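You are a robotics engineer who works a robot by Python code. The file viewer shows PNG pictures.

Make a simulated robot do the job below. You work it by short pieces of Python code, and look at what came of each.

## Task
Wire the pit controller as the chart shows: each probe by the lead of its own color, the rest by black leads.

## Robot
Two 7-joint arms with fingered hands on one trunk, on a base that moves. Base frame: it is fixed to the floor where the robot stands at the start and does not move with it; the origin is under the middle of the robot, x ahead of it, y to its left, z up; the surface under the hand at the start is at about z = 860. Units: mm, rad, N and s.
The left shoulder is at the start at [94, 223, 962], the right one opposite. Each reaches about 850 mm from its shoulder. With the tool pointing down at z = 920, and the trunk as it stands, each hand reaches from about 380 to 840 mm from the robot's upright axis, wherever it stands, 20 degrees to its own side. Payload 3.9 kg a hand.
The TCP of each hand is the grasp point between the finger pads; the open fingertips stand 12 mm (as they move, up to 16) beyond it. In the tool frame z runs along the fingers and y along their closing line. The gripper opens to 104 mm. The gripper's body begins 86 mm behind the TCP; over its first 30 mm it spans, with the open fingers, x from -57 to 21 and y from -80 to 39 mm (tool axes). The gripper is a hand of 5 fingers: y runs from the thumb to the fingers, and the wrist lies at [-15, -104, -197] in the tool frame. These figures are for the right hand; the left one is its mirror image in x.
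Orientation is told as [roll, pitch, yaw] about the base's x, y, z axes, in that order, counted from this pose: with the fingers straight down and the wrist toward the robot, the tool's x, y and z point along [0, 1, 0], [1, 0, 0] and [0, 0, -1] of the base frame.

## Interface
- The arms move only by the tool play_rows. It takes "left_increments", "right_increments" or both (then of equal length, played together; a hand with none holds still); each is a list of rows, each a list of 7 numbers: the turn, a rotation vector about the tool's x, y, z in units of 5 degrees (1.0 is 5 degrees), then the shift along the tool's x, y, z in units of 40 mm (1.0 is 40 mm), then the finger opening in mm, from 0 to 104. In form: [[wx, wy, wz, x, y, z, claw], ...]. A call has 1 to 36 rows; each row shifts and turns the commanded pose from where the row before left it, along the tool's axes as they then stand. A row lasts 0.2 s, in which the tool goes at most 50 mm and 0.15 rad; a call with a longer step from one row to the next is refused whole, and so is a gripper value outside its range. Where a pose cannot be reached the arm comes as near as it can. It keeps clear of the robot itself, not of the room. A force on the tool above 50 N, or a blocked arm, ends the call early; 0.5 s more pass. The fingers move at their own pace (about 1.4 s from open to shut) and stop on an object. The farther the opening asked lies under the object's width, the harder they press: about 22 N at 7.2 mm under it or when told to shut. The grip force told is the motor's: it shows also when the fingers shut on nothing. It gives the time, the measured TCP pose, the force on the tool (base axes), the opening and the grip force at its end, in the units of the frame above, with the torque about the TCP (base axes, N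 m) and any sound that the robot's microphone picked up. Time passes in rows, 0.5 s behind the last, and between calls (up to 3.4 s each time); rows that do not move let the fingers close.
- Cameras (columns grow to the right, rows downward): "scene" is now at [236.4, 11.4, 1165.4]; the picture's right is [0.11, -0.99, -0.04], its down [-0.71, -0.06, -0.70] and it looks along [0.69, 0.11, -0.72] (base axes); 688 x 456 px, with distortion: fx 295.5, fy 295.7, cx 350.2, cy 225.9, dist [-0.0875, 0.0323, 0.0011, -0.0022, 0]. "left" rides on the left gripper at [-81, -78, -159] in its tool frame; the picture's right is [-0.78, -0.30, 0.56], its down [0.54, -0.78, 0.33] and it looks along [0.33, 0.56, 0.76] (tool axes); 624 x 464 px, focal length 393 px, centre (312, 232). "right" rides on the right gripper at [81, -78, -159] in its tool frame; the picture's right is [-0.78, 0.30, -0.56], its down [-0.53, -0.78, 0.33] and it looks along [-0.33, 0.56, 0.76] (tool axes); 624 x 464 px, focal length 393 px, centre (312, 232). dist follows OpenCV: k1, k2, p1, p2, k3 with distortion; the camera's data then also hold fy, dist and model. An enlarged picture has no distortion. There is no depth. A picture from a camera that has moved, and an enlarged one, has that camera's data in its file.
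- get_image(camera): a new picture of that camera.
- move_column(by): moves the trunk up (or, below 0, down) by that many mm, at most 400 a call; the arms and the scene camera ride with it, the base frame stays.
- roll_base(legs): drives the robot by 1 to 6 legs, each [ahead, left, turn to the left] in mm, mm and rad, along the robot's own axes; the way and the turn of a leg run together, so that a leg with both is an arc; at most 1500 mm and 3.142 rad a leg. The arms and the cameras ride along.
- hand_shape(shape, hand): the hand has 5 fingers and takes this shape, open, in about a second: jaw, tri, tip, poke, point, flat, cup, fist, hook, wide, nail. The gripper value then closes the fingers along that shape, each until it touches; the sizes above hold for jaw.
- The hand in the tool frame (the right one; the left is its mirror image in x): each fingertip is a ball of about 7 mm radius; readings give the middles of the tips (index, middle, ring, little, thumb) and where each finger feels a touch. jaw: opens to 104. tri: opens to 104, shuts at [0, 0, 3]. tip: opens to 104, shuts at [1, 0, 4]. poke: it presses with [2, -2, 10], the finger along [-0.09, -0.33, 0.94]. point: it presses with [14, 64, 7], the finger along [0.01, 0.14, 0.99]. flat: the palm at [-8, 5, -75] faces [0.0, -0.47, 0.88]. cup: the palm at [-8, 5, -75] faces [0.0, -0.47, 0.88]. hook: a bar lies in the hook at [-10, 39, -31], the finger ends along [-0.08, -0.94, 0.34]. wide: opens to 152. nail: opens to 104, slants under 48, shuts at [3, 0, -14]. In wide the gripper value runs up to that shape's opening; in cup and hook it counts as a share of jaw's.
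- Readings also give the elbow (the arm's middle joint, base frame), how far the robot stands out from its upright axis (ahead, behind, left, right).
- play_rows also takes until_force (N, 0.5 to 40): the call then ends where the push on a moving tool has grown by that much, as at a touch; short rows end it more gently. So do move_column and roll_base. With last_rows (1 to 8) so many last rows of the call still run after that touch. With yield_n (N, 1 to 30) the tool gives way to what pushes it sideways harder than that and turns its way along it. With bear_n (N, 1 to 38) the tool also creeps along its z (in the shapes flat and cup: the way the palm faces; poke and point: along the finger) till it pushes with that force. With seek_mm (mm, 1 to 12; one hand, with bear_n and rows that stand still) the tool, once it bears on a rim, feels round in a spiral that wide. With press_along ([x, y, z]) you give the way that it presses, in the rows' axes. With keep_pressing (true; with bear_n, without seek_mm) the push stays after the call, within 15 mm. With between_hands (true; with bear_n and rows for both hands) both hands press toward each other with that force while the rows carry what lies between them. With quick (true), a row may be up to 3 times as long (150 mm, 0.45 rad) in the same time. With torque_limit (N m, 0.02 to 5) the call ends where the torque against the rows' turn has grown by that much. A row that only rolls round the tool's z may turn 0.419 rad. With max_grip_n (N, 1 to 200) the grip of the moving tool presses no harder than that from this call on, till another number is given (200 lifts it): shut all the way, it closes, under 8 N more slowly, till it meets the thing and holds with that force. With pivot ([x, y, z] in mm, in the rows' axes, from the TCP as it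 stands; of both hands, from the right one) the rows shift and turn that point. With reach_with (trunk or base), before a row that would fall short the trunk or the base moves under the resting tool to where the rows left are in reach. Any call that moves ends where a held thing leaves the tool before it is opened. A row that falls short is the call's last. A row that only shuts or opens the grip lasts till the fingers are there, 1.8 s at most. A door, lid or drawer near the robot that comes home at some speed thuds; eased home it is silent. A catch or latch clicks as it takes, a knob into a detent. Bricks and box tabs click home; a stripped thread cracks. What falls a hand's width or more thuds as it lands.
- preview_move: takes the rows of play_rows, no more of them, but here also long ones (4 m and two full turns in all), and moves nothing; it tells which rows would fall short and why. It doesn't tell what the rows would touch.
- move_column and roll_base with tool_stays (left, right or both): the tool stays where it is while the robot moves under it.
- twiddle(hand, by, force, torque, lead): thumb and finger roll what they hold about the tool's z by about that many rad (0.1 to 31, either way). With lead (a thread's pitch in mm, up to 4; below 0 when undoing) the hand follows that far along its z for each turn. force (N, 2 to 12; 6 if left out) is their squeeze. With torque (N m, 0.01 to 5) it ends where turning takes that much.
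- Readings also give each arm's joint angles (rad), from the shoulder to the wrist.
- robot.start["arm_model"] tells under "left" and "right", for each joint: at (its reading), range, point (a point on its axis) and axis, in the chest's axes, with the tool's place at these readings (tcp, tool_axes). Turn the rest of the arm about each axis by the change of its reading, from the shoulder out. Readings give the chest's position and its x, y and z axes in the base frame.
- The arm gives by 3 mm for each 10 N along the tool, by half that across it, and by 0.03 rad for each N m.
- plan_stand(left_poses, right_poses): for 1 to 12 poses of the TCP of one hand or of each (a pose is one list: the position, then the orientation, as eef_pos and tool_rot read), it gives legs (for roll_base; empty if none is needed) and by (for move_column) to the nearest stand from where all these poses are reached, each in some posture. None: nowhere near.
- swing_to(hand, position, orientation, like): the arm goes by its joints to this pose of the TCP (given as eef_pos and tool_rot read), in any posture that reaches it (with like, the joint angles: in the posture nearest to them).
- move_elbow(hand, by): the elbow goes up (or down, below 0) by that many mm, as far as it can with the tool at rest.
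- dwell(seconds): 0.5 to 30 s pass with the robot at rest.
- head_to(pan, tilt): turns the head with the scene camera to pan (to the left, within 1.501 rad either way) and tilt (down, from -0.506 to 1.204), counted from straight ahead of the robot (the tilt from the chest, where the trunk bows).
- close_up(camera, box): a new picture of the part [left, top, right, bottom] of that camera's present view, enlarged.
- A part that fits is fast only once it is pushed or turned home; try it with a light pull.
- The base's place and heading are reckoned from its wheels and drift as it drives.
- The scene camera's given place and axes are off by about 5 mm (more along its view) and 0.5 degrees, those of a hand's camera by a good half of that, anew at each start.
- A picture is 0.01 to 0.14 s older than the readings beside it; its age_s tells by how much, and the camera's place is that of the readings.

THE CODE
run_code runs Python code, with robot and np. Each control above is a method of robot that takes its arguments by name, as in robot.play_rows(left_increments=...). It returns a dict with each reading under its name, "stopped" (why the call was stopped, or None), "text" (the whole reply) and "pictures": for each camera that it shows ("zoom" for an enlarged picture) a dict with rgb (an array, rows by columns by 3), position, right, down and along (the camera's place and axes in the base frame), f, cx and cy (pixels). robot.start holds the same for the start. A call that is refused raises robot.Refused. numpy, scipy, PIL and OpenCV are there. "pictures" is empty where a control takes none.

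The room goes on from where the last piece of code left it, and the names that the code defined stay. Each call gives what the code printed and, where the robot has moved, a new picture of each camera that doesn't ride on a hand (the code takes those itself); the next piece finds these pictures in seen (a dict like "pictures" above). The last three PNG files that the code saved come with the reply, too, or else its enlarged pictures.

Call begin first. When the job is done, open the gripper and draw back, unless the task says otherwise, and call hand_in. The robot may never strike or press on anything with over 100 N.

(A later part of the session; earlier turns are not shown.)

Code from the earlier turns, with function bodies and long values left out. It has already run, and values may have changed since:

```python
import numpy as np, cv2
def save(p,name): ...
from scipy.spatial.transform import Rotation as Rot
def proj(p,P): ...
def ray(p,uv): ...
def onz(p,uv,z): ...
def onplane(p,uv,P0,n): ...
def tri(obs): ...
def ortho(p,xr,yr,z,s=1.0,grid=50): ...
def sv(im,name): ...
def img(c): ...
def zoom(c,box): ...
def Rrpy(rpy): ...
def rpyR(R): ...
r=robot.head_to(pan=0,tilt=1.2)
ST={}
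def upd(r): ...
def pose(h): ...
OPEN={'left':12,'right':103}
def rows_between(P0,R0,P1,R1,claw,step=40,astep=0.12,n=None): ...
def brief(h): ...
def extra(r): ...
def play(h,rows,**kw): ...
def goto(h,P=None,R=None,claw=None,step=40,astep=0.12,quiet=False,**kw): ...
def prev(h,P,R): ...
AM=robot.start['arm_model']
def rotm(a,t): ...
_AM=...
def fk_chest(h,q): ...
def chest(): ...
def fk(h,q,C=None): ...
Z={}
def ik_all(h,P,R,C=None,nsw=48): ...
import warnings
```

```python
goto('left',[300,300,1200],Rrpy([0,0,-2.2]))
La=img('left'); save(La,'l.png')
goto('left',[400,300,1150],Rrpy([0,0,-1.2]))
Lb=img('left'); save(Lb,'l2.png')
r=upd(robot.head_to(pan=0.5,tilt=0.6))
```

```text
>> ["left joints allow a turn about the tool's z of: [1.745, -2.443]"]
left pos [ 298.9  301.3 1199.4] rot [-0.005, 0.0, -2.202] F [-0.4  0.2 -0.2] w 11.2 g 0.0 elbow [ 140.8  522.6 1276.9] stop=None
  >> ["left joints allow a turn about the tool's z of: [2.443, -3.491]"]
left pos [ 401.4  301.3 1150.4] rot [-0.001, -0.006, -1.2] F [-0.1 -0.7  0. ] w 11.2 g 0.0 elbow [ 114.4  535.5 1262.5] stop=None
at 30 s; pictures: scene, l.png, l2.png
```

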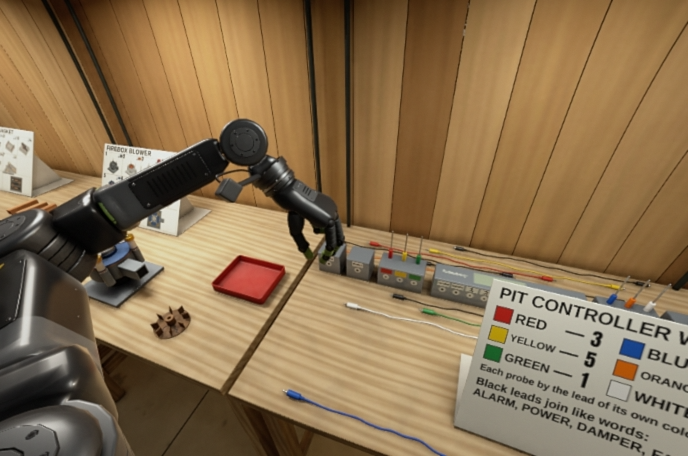

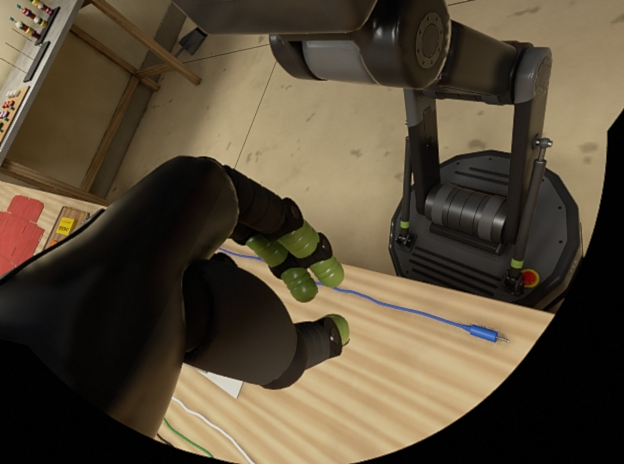

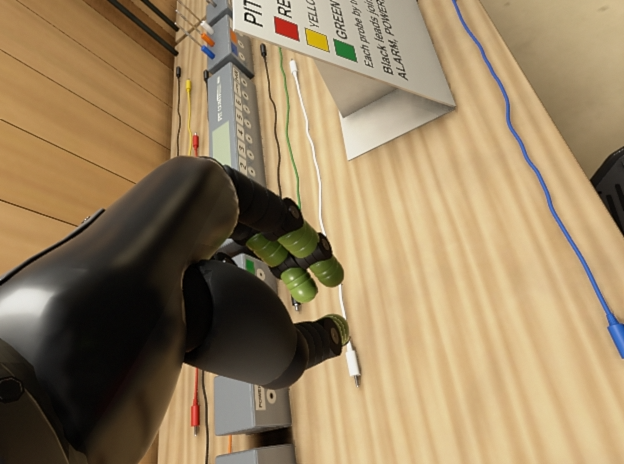

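```python
def zoomat(c,P,half,p=None):
    p=p or img(c); uv=proj(p,P); H,W=p['rgb'].shape[:2]
    hw=half; hh=half*H/W
    u=np.clip(uv[0],hw,W-hw); v=np.clip(uv[1],hh,H-hh)
    return zoom(c,[round(u-hw),round(v-hh),round(u+hw),round(v+hh)])
goto('left',[300,400,1000],Rrpy([0,0,-0.6]))
Pb=np.array([272,292,866.])
Lc=img('left'); save(Lc,'l.png')
za=zoomat('left',Pb,52,Lc); save(za,'z1.png')
upd(robot.head_to(pan=0.6,tilt=1.0))
zb=zoomat('scene',Pb,57); save(zb,'z2.png')
```

```text
>> ["left joints allow a turn about the tool's z of: [3.142, -0.175]"]
left pos [ 299.4  399.9 1000.5] rot [-0.004, 0.001, -0.607] F [ 0.1 -0.4  1.1] w 11.1 g 0.0 elbow [ -54.   544.  1300.8] stop=None
at 34 s; pictures: scene, l.png, z1.png, z2.png
```

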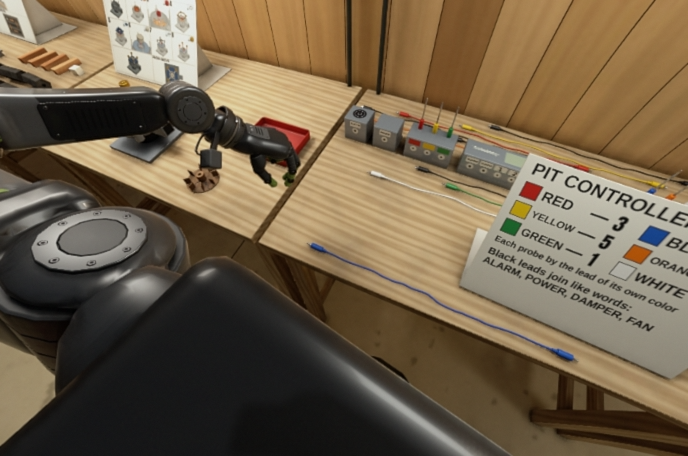

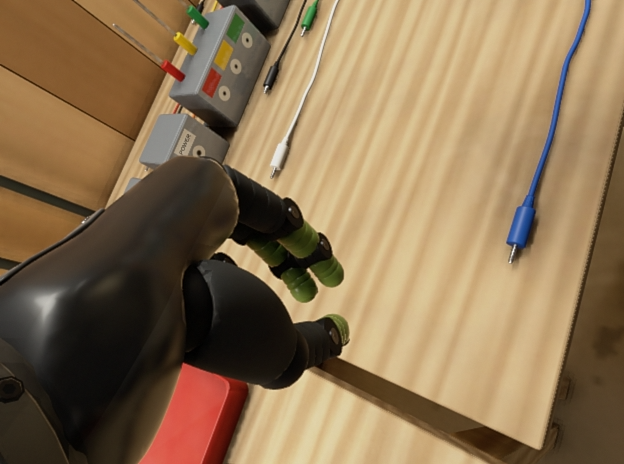

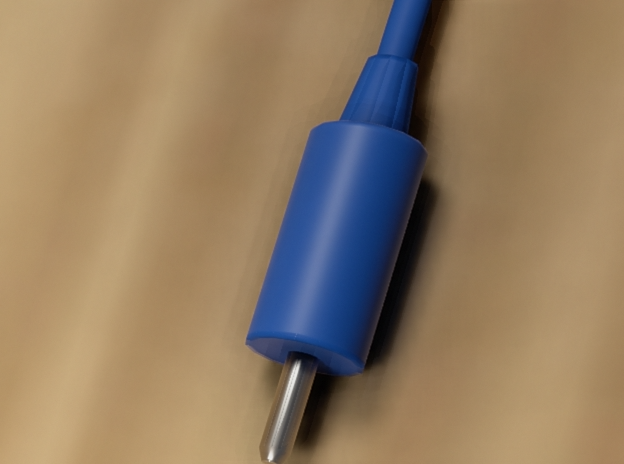

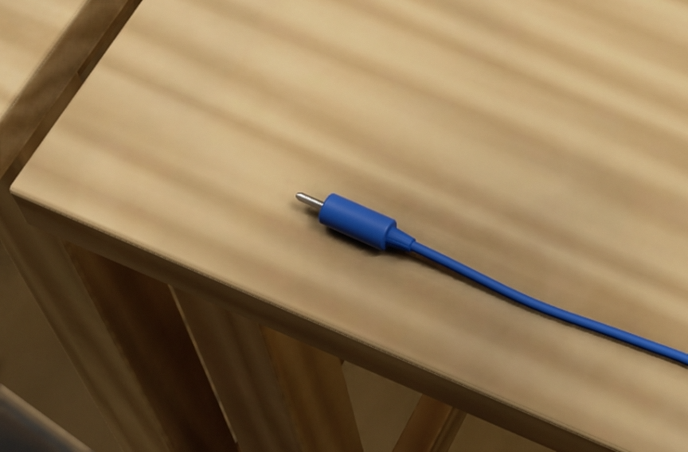

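```python
print('tip',tri([(za,(271,460)),(zb,(296,196))]))
print('pin base',tri([(za,(303,357)),(zb,(324,207))]))
print('relief end',tri([(za,(397,58)),(zb,(413,245))]))
for uv in [(271,463),(303,357),(246,343),(364,374),(312,130),(427,150),(397,58),(288,370),(315,375)]: print(uv,onz(za,uv,866))
def camR(h):
    if h=='left': return np.array([-81,-78,-159.]),np.array([[-0.78,-0.30,0.56],[0.54,-0.78,0.33],[0.33,0.56,0.76]]).T
    return np.array([81,-78,-159.]),np.array([[-0.78,0.30,-0.56],[-0.53,-0.78,0.33],[-0.33,0.56,0.76]]).T
P,R=pose('left'); print(R.T@(Lc['position']-P), R.T@np.array([Lc['right'],Lc['down'],Lc['along']]).T)
Ls=[img('left') for i in range(3)]
for l in Ls: print(l['position'],l['along'])
```

```text
tip (array([268.46, 318.16, 863.1 ]), array([2.84, 2.84]))
pin base (array([270.31, 305.47, 864.08]), array([2.99, 2.99]))
relief end (array([276.62, 266.74, 863.21]), array([3.34, 3.34]))
(271, 463) [264.69 319.69 866.  ]
(303, 357) [266.77 306.62 866.  ]
(246, 343) [273.09 307.28 866.  ]
(364, 374) [260.11 306.15 866.  ]
(312, 130) [277.33 279.99 866.  ]
(427, 150) [264.87 278.49 866.  ]
(397, 58) [272.41 268.6  866.  ]
(288, 370) [267.59 308.67 866.  ]
(315, 375) [264.73 308.16 866.  ]
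[ -80.42  -76.48 -157.2 ] [[-0.78  0.54  0.33]
 [-0.3  -0.78  0.56]
 [ 0.56  0.33  0.76]]
[ 190.6  377.3 1158.1] [ 0.64 -0.04 -0.76]
[ 190.6  377.3 1158.1] [ 0.64 -0.04 -0.76]
[ 190.6  377.3 1158.1] [ 0.64 -0.04 -0.76]
at 34 s; pictures: none, as the robot has not moved
```

```python
def lookpos(h,T,dist,R,uv=None):
    c,Rc=camR(h); uv=uv or ((450,200) if h=='left' else (174,200))
    d=Rc@np.array([(uv[0]-312)/393,(uv[1]-232)/393,1]); d/=np.linalg.norm(d)
    return np.asarray(T,float)-R@(c+dist*d)
T=np.array([660,230,905.])
views=[]
for rpy,dist in [([0,-0.5,-0.6],380),([0,-0.3,0.2],380),([0.3,-0.3,-1.0],380),([0,-0.2,-1.3],400)]:
    R=Rrpy(rpy);P=lookpos('left',T,dist,R); print(rpy,P,P+R@camR('left')[0],len(ik_all('left',P,R)),prev('left',P,R)[:100])
```

```text
[0, -0.5, -0.6] [ 557.39  393.09 1005.46] [ 392.24  407.93 1107.6 ] 81 every row is in reach
left fingertips at the last pose, as now bent (base frame): [[564.0, 378.0, 10
[0, -0.3, 0.2] [ 494.53  274.68 1038.57] [ 391.54  171.16 1167.42] 41 every row is in reach
left fingertips at the last pose, as now bent (base frame): [[510.0, 268.0, 10
[0.3, -0.3, -1.0] [ 593.42  374.67 1052.84] [ 428.08  402.   1152.04] 82 every row is in reach
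left fingertips at the last pose, as now bent (base frame): [[595.0, 359.0, 10
[0, -0.2, -1.3] [ 692.94  397.11 1068.4 ] [ 585.99  479.54 1208.73] 0 left hand would fall short: row 4 (row 4: the arm is stretched; short by 92.0 mm and 0.157 rad; no c
at 34 s; pictures: scene
```

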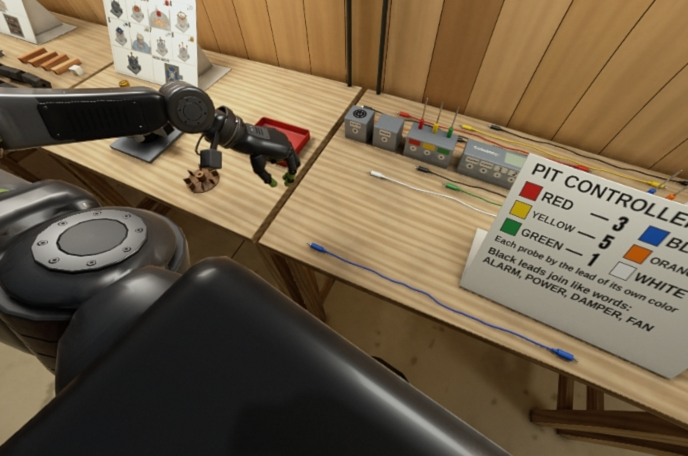

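```python
views=[]
for rpy,dist in [([0,-0.5,-0.6],380),([0.3,-0.3,-1.0],380),([0,-0.3,0.2],380)]:
    R=Rrpy(rpy);P=lookpos('left',T,dist,R); goto('left',P,R)
    upd(robot.dwell(seconds=0.5))
    p=img('left'); z=zoomat('left',T,150,p); views.append((p,z,dict(ST)))
    Pm,Rm=pose('left'); print('cam in tool',Rm.T@(p['position']-Pm), Rot.from_matrix((Rm.T@np.array([p['right'],p['down'],p['along']]).T)).as_rotvec())
for i,(p,z,_) in enumerate(views): save(z,'z%d.png'%i)
```

```text
>> ["left joints allow a turn about the tool's z of: [2.094, -0.349]"]
left pos [ 559.3  393.6 1005.9] rot [0.0, -0.498, -0.593] F [-0.9  1.4 -0.3] w 11.1 g 0.1 elbow [ 118.7  528.9 1209.7] stop=None
cam in tool [ -82.13  -79.2  -157.8 ] [-0.67 -0.67 -2.51]
  >> ["left joints allow a turn about the tool's z of: [1.92, -0.349]"]
left pos [ 593.2  374.2 1052.3] rot [0.3, -0.298, -1.0] F [0.5 0.3 0.1] w 11.1 g 0.1 elbow [ 169.4  505.6 1231.1] stop=None
cam in tool [ -83.19  -77.95 -158.66] [-0.68 -0.67 -2.51]
  >> ["left joints allow a turn about the tool's z of: [4.189, -1.745]"]
left pos [ 493.8  273.7 1038.2] rot [0.002, -0.306, 0.2] F [-0.3  0.2 -0.2] w 11.1 g 0.2 elbow [ 165.6  508.  1227.4] stop=None
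cam in tool [ -78.99  -78.89 -157.75] [-0.67 -0.67 -2.51]
at 42 s; pictures: scene, z0.png, z1.png, z2.png
```

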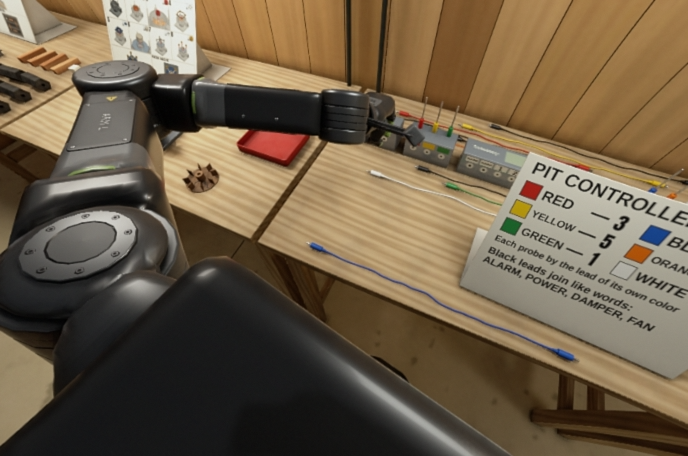

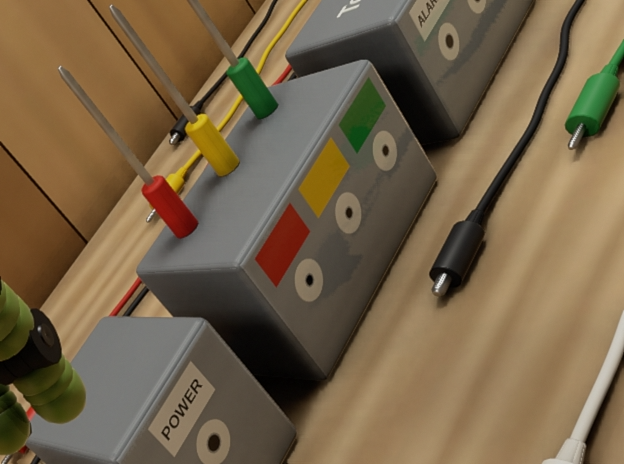

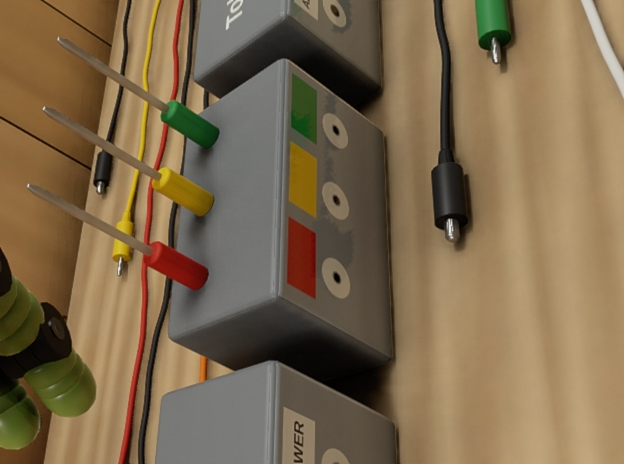

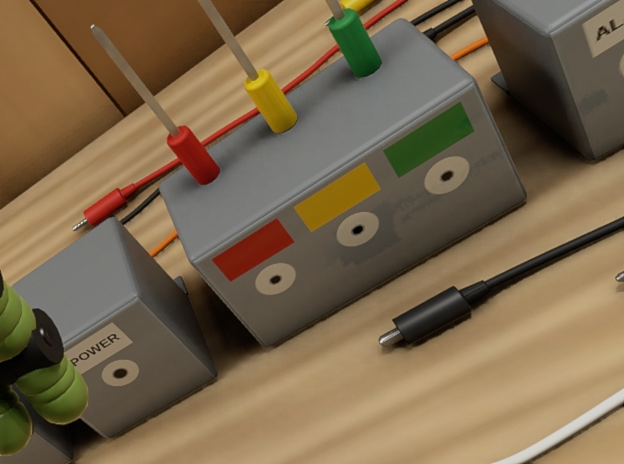

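```python
z0,z1,z2=[v[1] for v in views]
D={'red':[(309,280),(336.5,277.5),(276,279.5)],'yellow':[(348.5,213),(336.5,200.5),(358,230)],'green':[(385.5,150.5),(336,131),(447.5,176.5)],
'redtip':[(61,68),(29,187),(93,27)],'boxBL':[(328,379),(393,359),(271,346)],'boxBR':[(437,180),(385,135),(526,201)],'boxTL':[(243,265),(279,299),(193,258)],'boxTR':[(369,62),(286,60),(471,79)],
'blacktip':[(437,294),(452,240),(380,343)],'boxTLback':[(138,271),(169,334),(160,187)]}
for k,v in D.items(): print(k,*tri(list(zip([z0,z1,z2],v))))
print('power',*tri([(z0,(213,442)),(z2,(120.5,373))]))
print('calarm',*tri([(z0,(448.5,41)),(z1,(335,10))]))
for v in views:
    s=v[2]; p,R,_=fk('left',s['left_joint angles'],(np.array(s['chest position']),np.array(s['chest axes']).T)); print(p,s['left_eef_pos'], R.T@(v[0]['position']-p))
```

```text
red [648.04 251.63 899.67] [0.15 0.13 0.09]
yellow [654.8  212.87 899.86] [0.13 0.1  0.19]
green [661.68 173.96 899.95] [0.26 0.2  0.14]
redtip [ 691.24  260.18 1027.65] [0.25 0.25 0.04]
boxBL [646.54 273.24 860.04] [0.24 0.46 0.7 ]
boxBR [667.84 152.03 860.38] [0.26 0.55 0.78]
boxTL [646.28 274.07 932.22] [1.4  1.22 1.54]
boxTR [667.56 152.18 933.7 ] [0.84 0.67 1.47]
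blacktip [620.46 224.72 866.55] [0.53 0.16 0.41]
boxTLback [703.64 285.36 934.33] [0.68 1.08 0.43]
power [633.6  334.47 899.33] [0.05 0.05]
calarm [675.53  97.34 900.41] [0.09 0.09]
[ 557.    392.68 1007.26] [559.0, 393.8, 1006.1] [ -79.73  -78.55 -156.61]
[ 590.22  373.98 1052.98] [593.1, 374.3, 1052.1] [ -80.6   -76.98 -156.97]
[ 493.43  274.25 1039.97] [493.9, 273.5, 1038.2] [ -79.64  -78.7  -156.28]
at 42 s; pictures: none, as the robot has not moved
```

```python
CAL={'left':[],'right':[]}
def camT(p): 
    M=np.array([p['right'],p['down'],p['along']]).T
    U,_,Vt=np.linalg.svd(M); return np.array(p['position']),U@Vt
def addcal(h,p,s=None):
    s=s or ST; Pm,Rm=np.array(s[h+'_eef_pos']),Rrpy(s[h+'_tool_rot']); c,M=camT(p)
    CAL[h].append((Rm.T@(c-Pm),Rm.T@M))
for v in views: addcal('left',v[0],v[2])
goto('left',[400,300,1250],Rrpy([0,0,-0.4]))
r=upd(robot.roll_base(legs=[[-450,0,0]])); print(r['text'])
upd(robot.head_to(pan=0.0,tilt=0.8))
```

```text
>> ["left joints allow a turn about the tool's z of: [2.618, -2.793]"]
left pos [ 398.   301.1 1250.2] rot [-0.002, 0.002, -0.405] F [ 0.2  0.6 -0.1] w 11.1 g 0.1 elbow [ 112.5  533.9 1296.6] stop=None
time_s: 46.8
left_eef_pos: [-42.7, 297.4, 1249.8]
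left_tool_rot: [-0.003, 0.002, -0.41]
left_ft_force: [-0.2, -0.2, 0.3]
left_ft_torque: [0.04, -0.01, 0.02]
left_gripper_width: 11.1
left_grasp_force: 0.0
left_shape: tri
left_fingertips: [[-9.3, 12.4, 4.0], [9.0, 13.1, 3.7], [25.2, -7.3, -55.3], [35.8, -7.4, -61.7], [0.4, -15.4, 3.3]]
left_joint angles: [1.709, 1.293, -1.119, 2.019, 1.642, -1.473, 0.365]
left_elbow: [-324.7, 532.1, 1295.6]
right_eef_pos: [6.0, -202.2, 1493.4]
right_tool_rot: [0.001, 0.0, -0.007]
right_ft_force: [-0.2, -0.2, -0.9]
right_ft_torque: [-0.02, -0.04, -0.04]
right_gripper_width: 103.9
right_grasp_force: 0.0
right_shape: jaw
right_fingertips: [[6.2, 58.6, 3.7], [-11.2, 58.4, 3.8], [-28.1, 59.5, 0.3], [-42.4, 57.8, -19.4], [0.2, -59.2, 2.8]]
right_joint angles: [2.285, 0.557, -1.246, 1.243, -1.632, 1.927, -2.456]
right_elbow: [-222.9, -380.4, 1468.6]
trunk travel left (down, up): [-388.0, 4.0]
robot x, y, heading: [-444.2, 0.1, -0.012]
stands out: [527.0, 304.0, 606.0, 455.0]
chest position: [-474.0, 1.3, 1273.4]
chest axes: [[1.0, -0.0084, -0.0004], [0.0084, 1.0, -0.0008], [0.0004, 0.0008, 1.0]]
head pan, tilt: [0.602, 0.998]
at 48 s; pictures: scene
```

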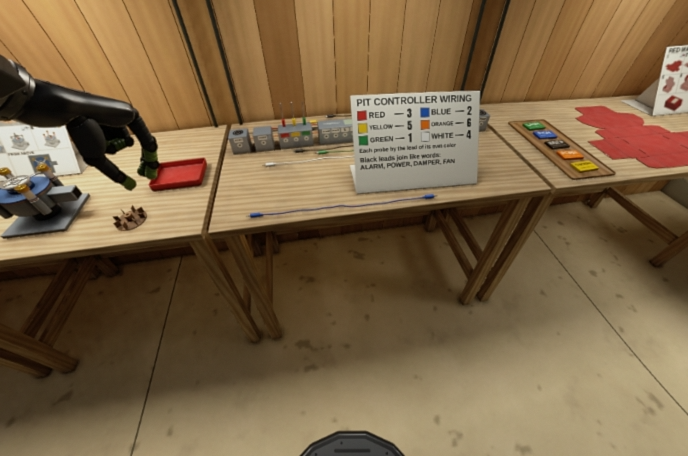

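```python
A0=0.175
class TF: a=A0; o=np.zeros(3)
def Rz(a): return rotm([0,0,1],a)
def toT(P): return (np.asarray(P,float)-TF.o)@Rz(TF.a)
def frT(P): return np.asarray(P,float)@Rz(TF.a).T+TF.o
Sb=img('scene')
for n,uv,z in [('Lfoot',(277,338),0),('Rfoot',(464,304),0),('Lfoot back',(272,250),0),('Rback',(428,232),0),('Ltop',(243,238),820),('Rtop',(508,203),820),('edgeL',(207,234),860),('edgeR',(553,189),860)]:
    print(n,toT(onz(Sb,uv,z)))
for z in (200,300,400): print(z,onz(Sb,(352,431),z)-[-444,0,0],onz(Sb,(300,456),z)-[-444,0,0])
# body from earlier side picture
for n,uv in [('waist drum',(430,40)),('knee',(540,75)),('ankle',(505,222))]:
    print(n,onplane(La,uv,[0,100,0],[0,1,0]))
print(onplane(La,(370,84),[0,60,0],[0,1,0]),onplane(La,(330,83),[0,0,0],[0,1,0]),onplane(La,(300,33),[0,0,0],[0,1,0]))
save(zoom('scene',[200,190,560,428]),'z1.png')
```

```text
Lfoot [330.52 318.84   0.  ]
Rfoot [ 332.51 -722.87    0.  ]
Lfoot back [934.14 340.07   0.  ]
Rback [ 900.3  -720.29    0.  ]
Ltop [280.95 275.63 820.  ]
Rtop [ 281.1  -617.49  820.  ]
edgeL [277.57 369.33 860.  ]
edgeR [ 281.82 -783.89  860.  ]
200 [267.71 -10.1  200.  ] [192.45 174.46 200.  ]
300 [252.69  -9.25 300.  ] [183.3  160.94 300.  ]
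400 [237.67  -8.4  400.  ] [174.14 147.41 400.  ]
waist drum [-56.54 100.   949.5 ]
knee [-305.07  100.    536.98]
ankle [-29.16 100.   315.56]
[ 32.29  60.   973.  ] [ 43.45   0.   984.23] [  30.67   -0.   1069.02]
at 48 s; pictures: z1.png
```

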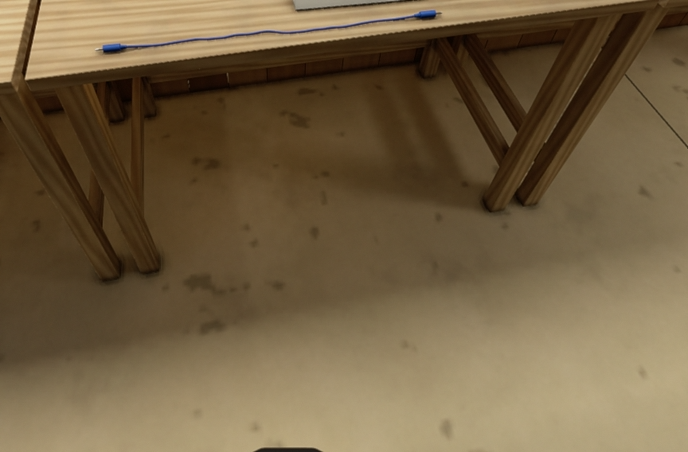

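```python
def planeview(p,O,ex,ey,xr,yr,s=3,grid=20):
    xs=np.arange(xr[0],xr[1],1/s); ys=np.arange(yr[0],yr[1],1/s)
    X,Y=np.meshgrid(xs,ys); P=O+X[...,None]*ex+Y[...,None]*ey
    uv=proj(p,P).astype(np.float32); im=np.ascontiguousarray(cv2.remap(p['rgb'],uv[...,0],uv[...,1],cv2.INTER_CUBIC))
    if grid:
        ov=im.copy()
        for x in np.arange(np.ceil(xr[0]/grid)*grid,xr[1],grid):
            c=int(round((x-xr[0])*s)); cv2.line(ov,(c,0),(c,im.shape[0]),(0,255,255),1)
        for y in np.arange(np.ceil(yr[0]/grid)*grid,yr[1],grid):
            c=int(round((y-yr[0])*s)); cv2.line(ov,(0,c),(im.shape[1],c),(0,255,255),1)
        im=cv2.addWeighted(im,0.7,ov,0.3,0)
        for x in np.arange(np.ceil(xr[0]/grid)*grid,xr[1],grid): cv2.putText(im,'%d'%x,(int((x-xr[0])*s)+2,12),0,0.4,(0,0,255),1)
        for y in np.arange(np.ceil(yr[0]/grid)*grid,yr[1],grid): cv2.putText(im,'%d'%y,(2,int((y-yr[0])*s)-2),0,0.4,(0,0,255),1)
    return im
upd(robot.head_to(pan=0.0,tilt=0.1))
S=img('scene'); print(S['position'])
print(prev('left',[170,0,1400],Rrpy([0,0,-np.pi/2])))
goto('right',[-50,-400,1450])
goto('left',[150,0,1400],Rrpy([0,0,-np.pi/2]),claw=26)
upd(robot.dwell(seconds=0.5))
P,R=pose('left'); z=zoomat('scene',P+R@[0,-30,-100],110)
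sv(planeview(z,P,-R[:,1],R[:,2],(-90,170),(-260,30),s=2.5),'z1.png')
upd(robot.hand_shape(shape='tip',hand='left')); goto('left',claw=26); upd(robot.dwell(seconds=1))
P,R=pose('left'); z=zoomat('scene',P+R@[0,-30,-100],110)
sv(planeview(z,P,-R[:,1],R[:,2],(-90,170),(-260,30),s=2.5),'z2.png')
```

```text
[-356.7    0.7 1548.8]
left hand would fall short: row 5 (row 5: the arm is stretched; short by 73.0 mm and 0.227 rad; no clear posture reaches the last pose from here; it does with the base 200.0 mm ahead and 0.0 to the left; with reach_with the robot looks for a place from which the rows are in reach)
left fingertips at the last pose, as now bent (base frame): [[160.0, -14.0, 1397.0], [178.0, -14.0, 1397.0], [194.0, 6.0, 1456.0], [205.0, 7.0, 1463.0], [169.0, 13.0, 1398.0]]
  >> ["right joints allow a turn about the tool's z of: [1.571, -0.175]"]
right pos [ -53.  -401.3 1451.5] rot [0.001, 0.0, -0.007] F [-0.1 -0.3  0. ] w 103.9 g 0.1 elbow [-319.5 -500.5 1409.5] stop=None
  >> ['left hand out of reach, approached as far as the arm can: row 9 (row 9: the arm is stretched; short by 17.0 mm and 0.052 rad)', "left joints allow a turn about the tool's z of: [0.0, 0.0]"]
left pos [ 122.1   42.3 1377.7] rot [0.001, 0.003, -1.408] F [ 0.8 -0.2  0.8] w 24.5 g 0.0 elbow [-148.   180.7 1432.4] stop=None
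  >> ["left joints allow a turn about the tool's z of: [0.0, 0.0]"]
left pos [ 122.2   41.7 1377.5] rot [-0.001, 0.004, -1.408] F [-0.1 -0.2 -0.1] w 22.2 g 0.1 elbow [-148.   180.7 1432.4] stop=None
at 60 s; pictures: scene, z1.png, z2.png
```

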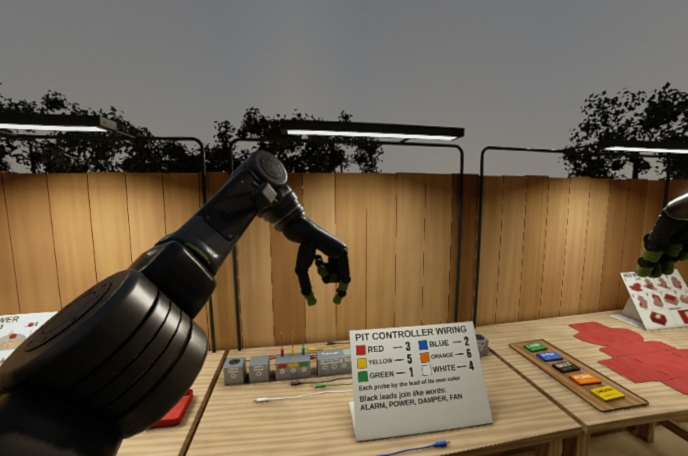

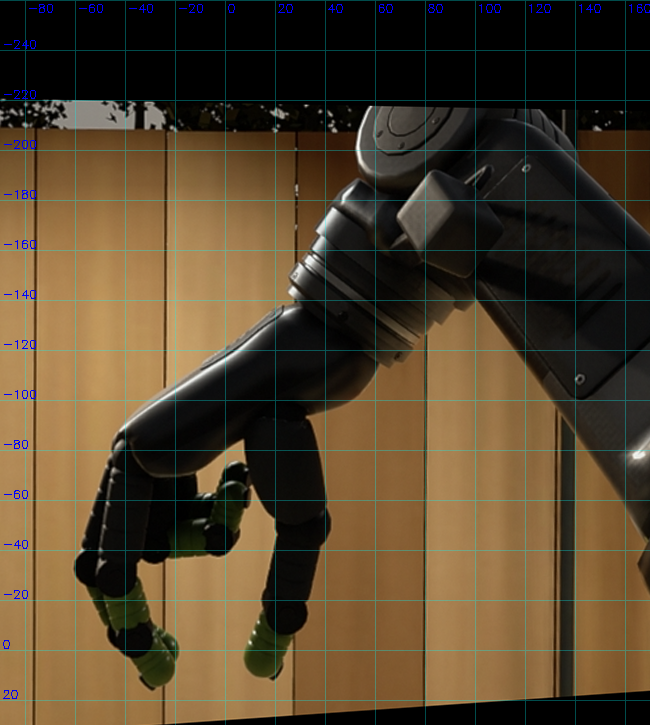

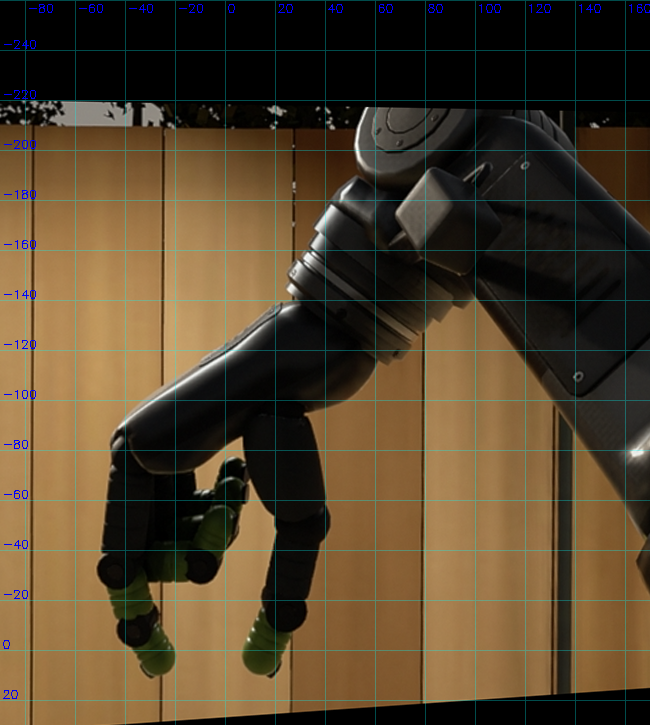

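```python
def basepose(): x,y,a=ST['robot x, y, heading']; return np.array([x,y,0.]),a
def frB(P): o,a=basepose(); return Rz(a)@np.asarray(P,float)+o
def toB(P): o,a=basepose(); return Rz(a).T@(np.asarray(P,float)-o)
def home(h,z=1280):
    s=1 if h=='left' else -1
    return goto(h,frB([380,s*260,z]),Rrpy([0,0,basepose()[1]]))
upd(robot.hand_shape(shape='tri',hand='left')); upd(robot.hand_shape(shape='tri',hand='right')); OPEN['right']=26
home('left');home('right')
upd(robot.head_to(pan=0.0,tilt=0.0)); SA=img('scene'); save(SA,'z1.png')
def drive(xT,yT,aT=0,**kw):
    o,a=basepose(); tgt=frT([xT,yT,0]); d=Rz(a).T@(tgt-o); da=TF.a+aT-a
    legs=[]
    if abs(da)>0.004 and d[0]>=0:
        legs.append([0,0,float(da)]); d=Rz(a+da).T@(tgt-o); da=0
    if np.linalg.norm(d[:2])>2: legs.append([float(d[0]),float(d[1]),0])
    if abs(da)>0.004: legs.append([0,0,float(da)])
    if not legs: return
    r=upd(robot.roll_base(legs=legs,**kw)); o,a=basepose(); print('base T',toT(o),round(a-TF.a,3),'stop',r['stopped'],extra(r))
drive(0,-200)
SB=img('scene'); save(SB,'z2.png')
```

```text
>> ["left joints allow a turn about the tool's z of: [3.142, -2.443]"]
left pos [ -64.3  255.4 1278.6] rot [-0.001, -0.008, -0.007] F [-0.2 -0.4  0.4] w 24.6 g 0.0 elbow [-285.6  512.7 1332. ] stop=None
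  >> ["right joints allow a turn about the tool's z of: [2.618, -0.698]"]
right pos [ -67.  -264.6 1280. ] rot [0.001, 0.0, -0.008] F [0.4 0.1 0. ] w 25.9 g 0.0 elbow [-320.2 -519.1 1358.3] stop=None
base T [  -7.88 -196.22    0.  ] -0.009 stop None []
at 72 s; pictures: scene, z1.png, z2.png
```

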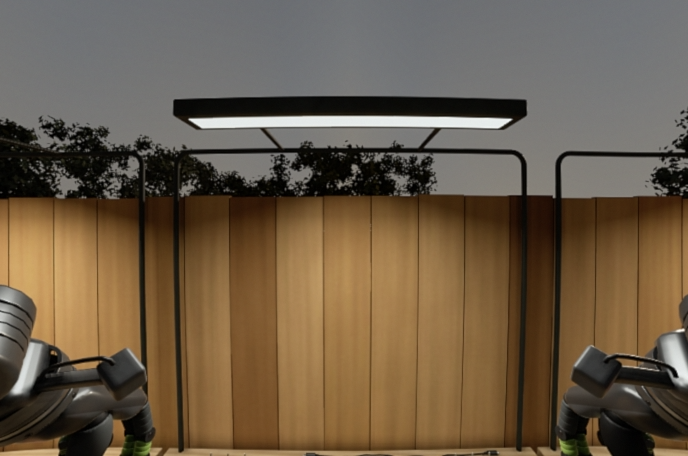

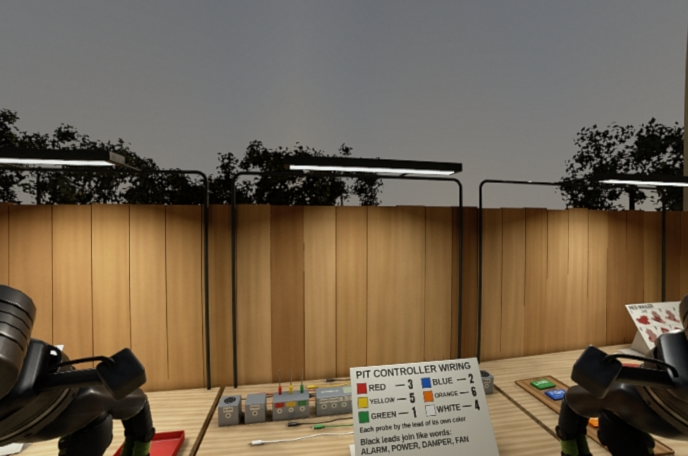

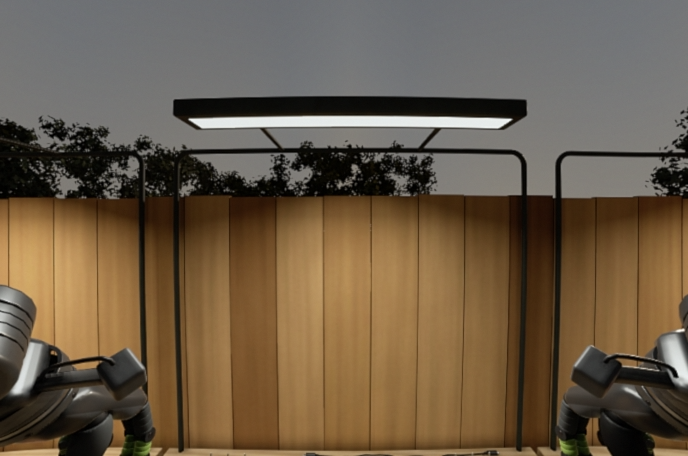

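```python
for n,a,b in [('lamp R bottom front',(462,171),(526,114)),('lamp L bottom front',(290,165),(174,114)),('post R top',(459,181),(522,155)),('post L top',(236,176),(179,154)),('postL foot',(236,386),(182,450))]:
    X,res=tri([(SA,a),(SB,b)]); print(n,toT(X),res)
upd(robot.head_to(pan=0.0,tilt=0.95))
drive(150,-200,until_force=15)
S=img('scene'); print(toT(S['position']))
```

```text
lamp R bottom front [ 556.19 -498.91 1749.42] [0.37 0.37]
lamp L bottom front [ 531.17   77.97 1738.85] [1.73 1.73]
post R top [ 999.75 -757.89 1789.85] [2.51 2.51]
post L top [ 938.44  308.03 1772.9 ] [2.11 2.11]
postL foot [950.58 317.   869.84] [1.93 1.93]
base T [ 150.31 -199.82    0.  ] 0.008 stop None []
[ 216.45 -199.03 1473.  ]
at 77 s; pictures: scene
```

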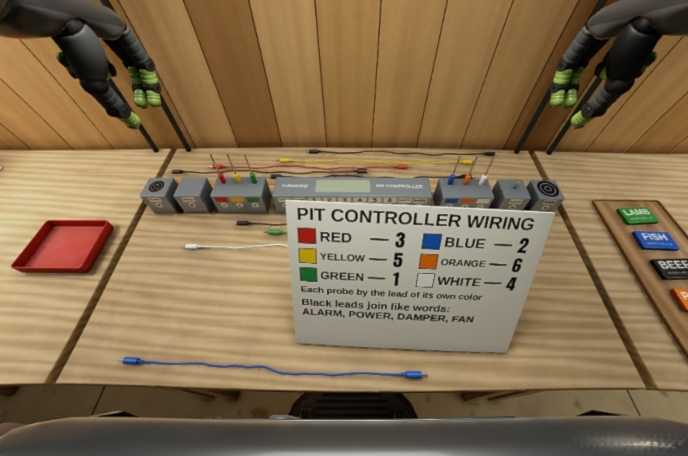

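```python
from scipy.spatial import cKDTree
SOCK={'ALARM':306,'POWER':219,'red':135.0,'yellow':95.6,'green':56.1}
for i,n in enumerate(['cALARM','cPOWER','c1','c2','c3','c4','c5','c6','cDAMPER','cFAN']): SOCK[n]=-21.8-39.5*i
SOCK.update({'blue':-455.1,'orange':-494.6,'white':-534.1,'DAMPER':-618,'FAN':-705})
XF=682.0; ZS=900.0
def sockT(n): return np.array([XF,SOCK[n],ZS])
def quad(a,b,c,d,ds=8):
    a,b,c,d=map(lambda v:np.array(v,float),(a,b,c,d))
    n=int(max(np.linalg.norm(b-a),np.linalg.norm(c-d))/ds)+2; m=int(max(np.linalg.norm(d-a),np.linalg.norm(c-b))/ds)+2
    u,v=np.meshgrid(np.linspace(0,1,n),np.linspace(0,1,m)); u=u.reshape(-1,1);v=v.reshape(-1,1)
    return (1-u)*(1-v)*a+u*(1-v)*b+u*v*c+(1-u)*v*d
def mkchart(BL,BR,TL,TR,FL,FR):
    return np.vstack([quad(BL,BR,TR,TL),quad(FL,FR,TR,TL),quad(BL,FL,TL,TL),quad(BR,FR,TR,TR)])
CH=cKDTree(mkchart([365,-88,860],[342,-509,860],[506,-90,1133],[484,-505,1135],[527,-92,862],[505,-513,862]))
NEEDLES=['red','yellow','green','blue','orange','white']
def boxdist(P,lo,hi):
    d=np.maximum(np.maximum(lo-P,P-hi),0); return np.linalg.norm(d,axis=1)
def obst(P):
    o={}
    o['chart']=CH.query(P)[0]
    o['box']=boxdist(P,np.array([XF,-742,800]),np.array([XF+60,342,935]))
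    o['needle']=np.min([boxdist(P,np.array([727,SOCK[n],900]),np.array([727,SOCK[n],1028]))-2 for n in NEEDLES]+[boxdist(P,np.array([721,SOCK[n]-6,900]),np.array([733,SOCK[n]+6,965])) for n in NEEDLES]+[boxdist(P,np.array([705,-625,900]),np.array([730,-611,965]))],axis=0)
    o['table']=P[:,2]-860+np.where(P[:,0]<200,500,0)
    o['wall']=np.minimum(XW-P[:,0],np.minimum(np.hypot(P[:,0]-950,P[:,1]-317),np.hypot(P[:,0]-950,P[:,1]+735))-12)
    o['lamp']=boxdist(P,np.array([520,-520,1735]),np.array([1000,100,1800]))
    return o
XW=985
HS=np.array([(9,30,-8,8),(-9,30,-8,8),(9,38,-30,9),(-9,38,-30,9),(9,35,-55,9),(-9,35,-55,9),(-9,30,-80,12),(9,30,-80,12),(25,20,-35,10),(25,30,-80,12),(42,20,-42,10),(45,25,-85,13),(0,-30,-15,8),(0,-33,-32,9),(0,-36,-50,11),(0,-28,-75,16),(0,0,-100,24),(32,0,-100,24),(0,-30,-115,25),(30,-30,-115,26),(15,-65,-145,38),(15,-85,-172,35),(15,-104,-197,42),(-85,-84,-168,26),(-45,-75,-165,15)],float)
def clear(h,PT,RT,E=None,S=None,W=None):
    hs=HS.copy()
    if h=='right': hs[:,0]*=-1
    C=PT+hs[:,:3]@RT.T; r=hs[:,3]; names=['h%d'%i for i in range(len(r))]
    if E is not None:
        W=C[22]; t=np.linspace(0.1,1,10)[:,None]
        C=np.vstack([C,W+(E-W)*t,E+(S-E)*t]); r=np.r_[r,np.linspace(40,52,10),np.full(10,58)]; names+=['fore']*10+['upper']*10
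    o=obst(C); out={}
    for k,d in o.items():
        d=d-r; i=np.argmin(d); out[k]=(round(float(d[i]),1),names[i])
    return out
def RT_(rpy): return Rrpy(rpy)
def RtoT(R): return Rz(TF.a).T@R
def RfrT(R): return Rz(TF.a)@R
def now(h):
    P,R=pose(h); _,_,pts=fk(h,ST[h+'_joint angles'])
    c=clear(h,toT(P),RtoT(R),toT(pts[3]),toT(pts[1]))
    print('%s T %s rpy %s F(T) %s w %.1f g %.1f E %s q %s'%(h,toT(P).round(1),np.round(rpyR(RtoT(R)),3).tolist(),(np.array(ST[h+'_ft_force'])@Rz(TF.a)).round(1),ST[h+'_gripper_width'],ST[h+'_grasp_force'],toT(pts[3]).round(0),np.round(ST[h+'_joint angles'],2)),{k:v for k,v in c.items() if v[0]<80})
def rect(p,C,half=16,s=6):
    g=np.arange(-half,half+1e-6,1/s); U,V=np.meshgrid(g,g)
    P=frT(np.stack([np.full_like(U,C[0]),C[1]-U,C[2]-V],-1)); uv=proj(p,P).astype(np.float32)
    H,W=p['rgb'].shape[:2]
    ok=(uv[...,0]>=0)&(uv[...,0]<W-1)&(uv[...,1]>=0)&(uv[...,1]<H-1)
    return cv2.remap(p['rgb'],uv[...,0],uv[...,1],cv2.INTER_CUBIC),ok
def find_sock(p,n,search=7,s=6,RR=9.0):
    C=sockT(n); half=12+search
    im,ok=rect(p,C,half,s)
    if ok.mean()<0.97: return None
    g=im.astype(np.float32)@np.array([1,0.4,-0.3],np.float32)
    t=np.arange(-12,12+1e-6,1/s); U,V=np.meshgrid(t,t); r=np.hypot(U,V); rh=3.2 if n.strip('c').isupper() else 2.3
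    T=np.where(r<RR,1.0,0.0); T[r<rh]=-0.5; T=cv2.GaussianBlur(T.astype(np.float32),(0,0),s*0.4)
    m=cv2.matchTemplate(g,T,cv2.TM_CCOEFF_NORMED,mask=(r<11.3).astype(np.float32))
    m[~np.isfinite(m)]=0
    j,i=np.unravel_index(np.argmax(m),m.shape)
    if min(i,j)==0 or max(i,j)==m.shape[0]-1: return None
    di=0.5*(m[j,i-1]-m[j,i+1])/(m[j,i-1]-2*m[j,i]+m[j,i+1]); dj=0.5*(m[j-1,i]-m[j+1,i])/(m[j-1,i]-2*m[j,i]+m[j+1,i])
    X=C+[0,search-(i+di)/s,search-(j+dj)/s]
    return dict(X=X,uv=proj(p,frT(X)),score=float(m[j,i]),n=n)
for z in (z0,z1,z2):
    for n in SOCK:
        f=find_sock(z,n)
        if f: print(n,f['X'],f['uv'],round(f['score'],2))
sv(np.hstack([rect(z,sockT('yellow'))[0] for z in (z0,z1,z2)]),'z1.png')
now('left');now('right')
```

```text
red [682.   134.99 899.75] [308.69 279.57] 0.92
yellow [682.    95.41 899.97] [348.12 212.24] 0.94
green [682.    55.84 900.15] [384.62 150.02] 0.94
red [682.   134.92 899.87] [336.06 277.53] 0.92
yellow [682.    95.48 900.22] [335.49 200.09] 0.94
green [682.    56.09 900.46] [335.14 130.08] 0.91
POWER [682.   219.17 899.76] [119.82 372.77] 0.95
red [682.   135.18 900.36] [275.  278.9] 0.95
yellow [682.    95.71 900.7 ] [357.16 229.08] 0.92
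green [682.    56.27 900.96] [446.36 175.16] 0.94
left T [ 527.5   61.8 1279.9] rpy [-0.003, -0.001, 0.006] F(T) [ 1.  -0.2 -0.5] w 24.6 g 0.1 E [ 302.  314. 1333.] q [ 1.9   1.14 -1.19  2.15  1.51 -1.72  0.99] {}
right T [ 530.1 -460.  1280.7] rpy [0.002, 0.002, 0.003] F(T) [0.1 0.4 0. ] w 24.8 g 0.1 E [ 282. -715. 1359.] q [ 2.17  1.17 -1.5   2.14 -1.57  1.6  -2.17] {}
at 77 s; pictures: z1.png
```

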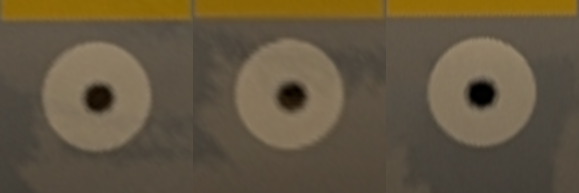

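```python
def nearest_ik(h,P,R,q0,C=None,margin=0.03):
    so=[o for o in ik_all(h,P,R,C,nsw=120) if o['m']>margin]
    if not so: return None
    return min(so,key=lambda o:np.linalg.norm((o['q']-q0)*[1.5,1.5,1,1,0.7,0.7,0.7]))
def simpath(h,wps,q0=None,start=None,C=None,ds=25):
    P0,R0=start or pose(h); q=np.array(q0 if q0 is not None else ST[h+'_joint angles']); worst={}; jump=0
    for P1,R1 in wps:
        rv=Rot.from_matrix(R0.T@R1).as_rotvec(); n=int(max(1,np.linalg.norm(P1-P0)/ds,np.linalg.norm(rv)/0.1))+1
        for t in np.linspace(0,1,n+1)[1:]:
            P=P0+(P1-P0)*t; R=R0@Rot.from_rotvec(rv*t).as_matrix(); o=nearest_ik(h,P,R,q,C)
            if o is None: return dict(ok=False,why='unreach at %s'%toT(P).round(0),worst=worst)
            jump=max(jump,np.abs(o['q']-q).max()); q=o['q']
            for k,v in clear(h,toT(P),RtoT(R),toT(o['E']),toT(o['S'])).items():
                if k not in worst or v[0]<worst[k][0]: worst[k]=v
        P0,R0=P1,R1
    return dict(ok=jump<0.7,jump=round(jump,2),q=q.round(2),E=toT(o['E']).round(0),worst={k:v for k,v in worst.items() if v[0]<80})
def W_(PT,rpy): return frT(PT),RfrT(rpy if np.shape(rpy)==(3,3) else Rrpy(rpy))
def goT(h,PT=None,rpy=None,claw=None,minclear=15,check=True,quiet=False,**kw):
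    Pc,Rc=pose(h)
    P=frT(PT) if PT is not None else Pc; R=W_([0,0,0],rpy)[1] if rpy is not None else Rc
    if check:
        s=simpath(h,[(P,R)])
        if not s['ok'] or any(v[0]<minclear for v in s['worst'].values()): raise RuntimeError('path: %s'%s)
    r=goto(h,P,R,claw,quiet=True,**kw)
    if not quiet: now(h)
    if r['stopped']: print('STOPPED',r['stopped'])
    return r
_extra=extra
def extra(r): return [l for l in _extra(r) if 'joints allow a turn' not in l]
def lookT(h,T,dist,rpy,uv=None): return lookpos(h,T,dist,Rrpy(rpy),uv)
plans={'left':[([682,260,900],400,[0,-0.2,0.0]),([682,100,900],400,[0,-0.1,0.6]),([682,0,900],400,[0.2,-0.3,-0.7]),([682,-100,900],450,[0,0,-0.5]),([682,-220,900],450,[0,0,-0.2])],
 'right':[([682,-660,900],400,[0,-0.2,0.0]),([682,-500,900],440,[0,0,-0.4]),([682,-480,900],440,[-0.2,-0.1,0.7]),([682,-320,900],450,[0,0,0.5]),([682,-180,900],450,[0,0,0.2])]}
for h in plans:
    wps=[]
    for T,d,rpy in plans[h]:
        P=lookT(h,T,d,rpy); wps.append(W_(P,rpy)); print(h,P.round(0),(P+Rrpy(rpy)@camR(h)[0]).round(0),simpath(h,wps))
```

```text
left [ 530.  336. 1063.] [ 422.  255. 1204.] {'ok': np.True_, 'jump': np.float64(0.58), 'q': array([ 1.4 ,  1.85, -1.56,  1.89,  1.51, -0.56,  0.08]), 'E': array([  90.,  344., 1287.]), 'worst': {}}
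left [ 527.   87. 1078.] [ 496.  -33. 1228.] {'ok': np.False_, 'jump': np.float64(1.05), 'q': array([ 0.94,  1.05, -0.91,  2.43,  0.66, -1.97,  1.58]), 'E': array([ 309.,  300., 1181.]), 'worst': {}}
left [ 575.  139. 1058.] [ 415.  128. 1169.] {'ok': np.False_, 'jump': np.float64(1.05), 'q': array([-0.01,  1.67, -0.26,  2.11,  1.46, -0.32, -0.17]), 'E': array([ 178.,  351., 1302.]), 'worst': {}}
left [ 595.   34. 1134.] [ 487.    1. 1293.] {'ok': np.False_, 'jump': np.float64(1.05), 'q': array([ 0.87,  0.85, -0.44,  2.05,  1.16, -1.63,  0.28]), 'E': array([ 340.,  266., 1146.]), 'worst': {}}
left [ 559. -118. 1134.] [ 466. -182. 1293.] {'ok': np.False_, 'jump': np.float64(1.05), 'q': array([ 1.09,  0.46, -0.82,  2.2 ,  0.8 , -1.96,  0.98]), 'E': array([ 431.,  157., 1148.]), 'worst': {'chart': (21.4, 'h12')}}
right [ 530. -736. 1063.] [ 422. -655. 1204.] {'ok': np.False_, 'jump': np.float64(0.95), 'q': array([ 0.05,  2.14, -0.78,  1.89, -2.27, -0.1 , -2.05]), 'E': array([ 169., -706., 1440.]), 'worst': {}}
right [ 527. -517. 1125.] [ 487. -412. 1284.] {'ok': np.False_, 'jump': np.float64(0.95), 'q': array([-0.26,  2.27,  0.17,  2.36, -1.93,  0.93, -1.46]), 'E': array([ 236., -670., 1476.]), 'worst': {'chart': (8.4, 'h12')}}
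right [ 579. -605. 1121.] [ 438. -579. 1252.] {'ok': np.False_, 'jump': np.float64(0.95), 'q': array([-0.3 ,  2.51, -0.42,  1.92, -2.39, -0.42, -2.13]), 'E': array([ 256., -623., 1517.]), 'worst': {'chart': (8.4, 'h12')}}
right [ 594. -454. 1134.] [ 487. -420. 1293.] {'ok': np.False_, 'jump': np.float64(3.63), 'q': array([-0.5 ,  2.23,  0.38,  2.03,  1.82, -0.52,  0.3 ]), 'E': array([ 279., -675., 1448.]), 'worst': {'chart': (8.4, 'h12')}}
right [ 559. -282. 1134.] [ 466. -218. 1293.] {'ok': np.False_, 'jump': np.float64(3.63), 'q': array([-0.96,  2.52,  1.1 ,  2.2 ,  1.24, -1.08,  1.49]), 'E': array([ 394., -598., 1426.]), 'worst': {'chart': (8.4, 'h12')}}
at 77 s; pictures: none, as the robot has not moved
```

```python
def swivel(h,S,E,W):
    d=(W-S)/np.linalg.norm(W-S); dn=np.array([0,0,-1.]); dn=dn-d*(dn@d); dn/=np.linalg.norm(dn)
    out=np.cross(d,dn)*(1 if h=='left' else -1); e=E-S
    return np.arctan2(e@out,e@dn)
def nearest_ik(h,P,R,q0,C=None,margin=0.03,sw0=None):
    so=[o for o in ik_all(h,P,R,C,nsw=120) if o['m']>margin]
    if not so: return None
    for o in so: o['sw']=swivel(h,o['S'],o['E'],o['W'])
    return min(so,key=lambda o:0.3*np.abs(o['q']-q0).sum()+2*abs(o['sw']-sw0))
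def cursw(h):
    _,_,pts=fk(h,ST[h+'_joint angles']); return swivel(h,pts[1],pts[3],pts[5])
def simpath(h,wps,q0=None,start=None,C=None,ds=25,sw0=None):
    P0,R0=start or pose(h); q=np.array(q0 if q0 is not None else ST[h+'_joint angles']); worst={}; jump=0
    sw=cursw(h) if sw0 is None else sw0
    for P1,R1 in wps:
        rv=Rot.from_matrix(R0.T@R1).as_rotvec(); n=int(max(1,np.linalg.norm(P1-P0)/ds,np.linalg.norm(rv)/0.1))+1
        for t in np.linspace(0,1,n+1)[1:]:
            P=P0+(P1-P0)*t; R=R0@Rot.from_rotvec(rv*t).as_matrix(); o=nearest_ik(h,P,R,q,C,sw0=sw)
            if o is None: return dict(ok=False,why='unreach at %s'%toT(P).round(0),worst=worst)
            jump=max(jump,np.abs(o['q']-q).max()); q=o['q']
            for k,v in clear(h,toT(P),RtoT(R),toT(o['E']),toT(o['S'])).items():
                if k not in worst or v[0]<worst[k][0]: worst[k]=v
        P0,R0=P1,R1
    return dict(ok=bool(jump<1.0),jump=round(float(jump),2),q=q.round(2),sw=round(float(o['sw']),2),E=toT(o['E']).round(0),worst={k:v for k,v in worst.items() if v[0]<80})
def now(h):
    P,R=pose(h); _,_,pts=fk(h,ST[h+'_joint angles'])
    c=clear(h,toT(P),RtoT(R),toT(pts[3]),toT(pts[1]))
    print('%s T %s rpy %s F %s w %.1f g %.1f sw %.2f q %s'%(h,toT(P).round(1),np.round(rpyR(RtoT(R)),3).tolist(),(np.array(ST[h+'_ft_force'])@Rz(TF.a)).round(1),ST[h+'_gripper_width'],ST[h+'_grasp_force'],cursw(h),np.round(ST[h+'_joint angles'],2)),{k:v for k,v in c.items() if v[0]<80})
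now('left');now('right')
SV={'left':[],'right':[]}
def survey(h,T,PT,rpy):
    goT(h,PT,rpy); upd(robot.dwell(seconds=0.5))
    p=img(h); addcal(h,p); zs=[]
    Hh,Ww=p['rgb'].shape[:2]
    for dy in (-80,80):
        z=zoomat(h,frT(np.array(T)+[0,dy,0]),110,p); zs.append(z)
    SV[h].append((p,zs,dict(ST)))
for T,d,rpy in plans['left'][:3]:
    survey('left',T,lookT('left',T,d,rpy),rpy)
goT('left',[560,130,1200])
survey('left',[682,-100,900],[600,34,1190],[0,0,-0.5])
survey('left',[682,-220,900],[580,-118,1190],[0,0,-0.2])
sv(np.vstack([np.hstack([SV['left'][i][0]['rgb'] for i in j]) for j in ([0,1],[2,3],[4,4])]),'z1.png')
```

```text
left T [ 527.5   61.8 1279.9] rpy [-0.003, -0.001, 0.006] F [ 1.  -0.2 -0.5] w 24.6 g 0.1 sw 1.30 q [ 1.9   1.14 -1.19  2.15  1.51 -1.72  0.99] {}
right T [ 530.1 -460.  1280.7] rpy [0.002, 0.002, 0.003] F [0.1 0.4 0. ] w 24.8 g 0.1 sw 1.42 q [ 2.17  1.17 -1.5   2.14 -1.57  1.6  -2.17] {}
left T [ 529.5  337.5 1061.9] rpy [0.001, -0.201, 0.005] F [ 0.4 -0.2  0.1] w 24.6 g 0.1 sw 1.68 q [ 1.47  1.84 -1.61  1.9   1.48 -0.58  0.09] {}
left T [ 526.7   86.  1078. ] rpy [0.001, -0.103, 0.594] F [-0.4  0.9  0.6] w 24.6 g 0.1 sw 1.58 q [ 1.53  1.14 -1.6   2.43  0.79 -1.76  1.82] {}
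Traceback (most recent call last):
  File "code23", line 40, in <module>
    survey('left',T,lookT('left',T,d,rpy),rpy)
    ~~~~~~^^^^^^^^^^^^^^^^^^^^^^^^^^^^^^^^^^^^
  File "code23", line 33, in survey
    goT(h,PT,rpy); upd(robot.dwell(seconds=0.5))
    ~~~^^^^^^^^^^
  File "code22", line 24, in goT
    if not s['ok'] or any(v[0]<minclear for v in s['worst'].values()): raise RuntimeError('path: %s'%s)
                                                                       ^^^^^^^^^^^^^^^^^^^^^^^^^^^^^^^^
RuntimeError: path: {'ok': False, 'jump': 2.39, 'q': array([-0.32,  1.49,  0.16,  2.1 ,  1.41, -0.5 , -0.22]), 'sw': 1.6, 'E': array([ 167.,  351., 1251.]), 'worst': {}}
at 84 s; pictures: scene, 121_zoom.png, 125_zoom.png, 126_zoom.png
```

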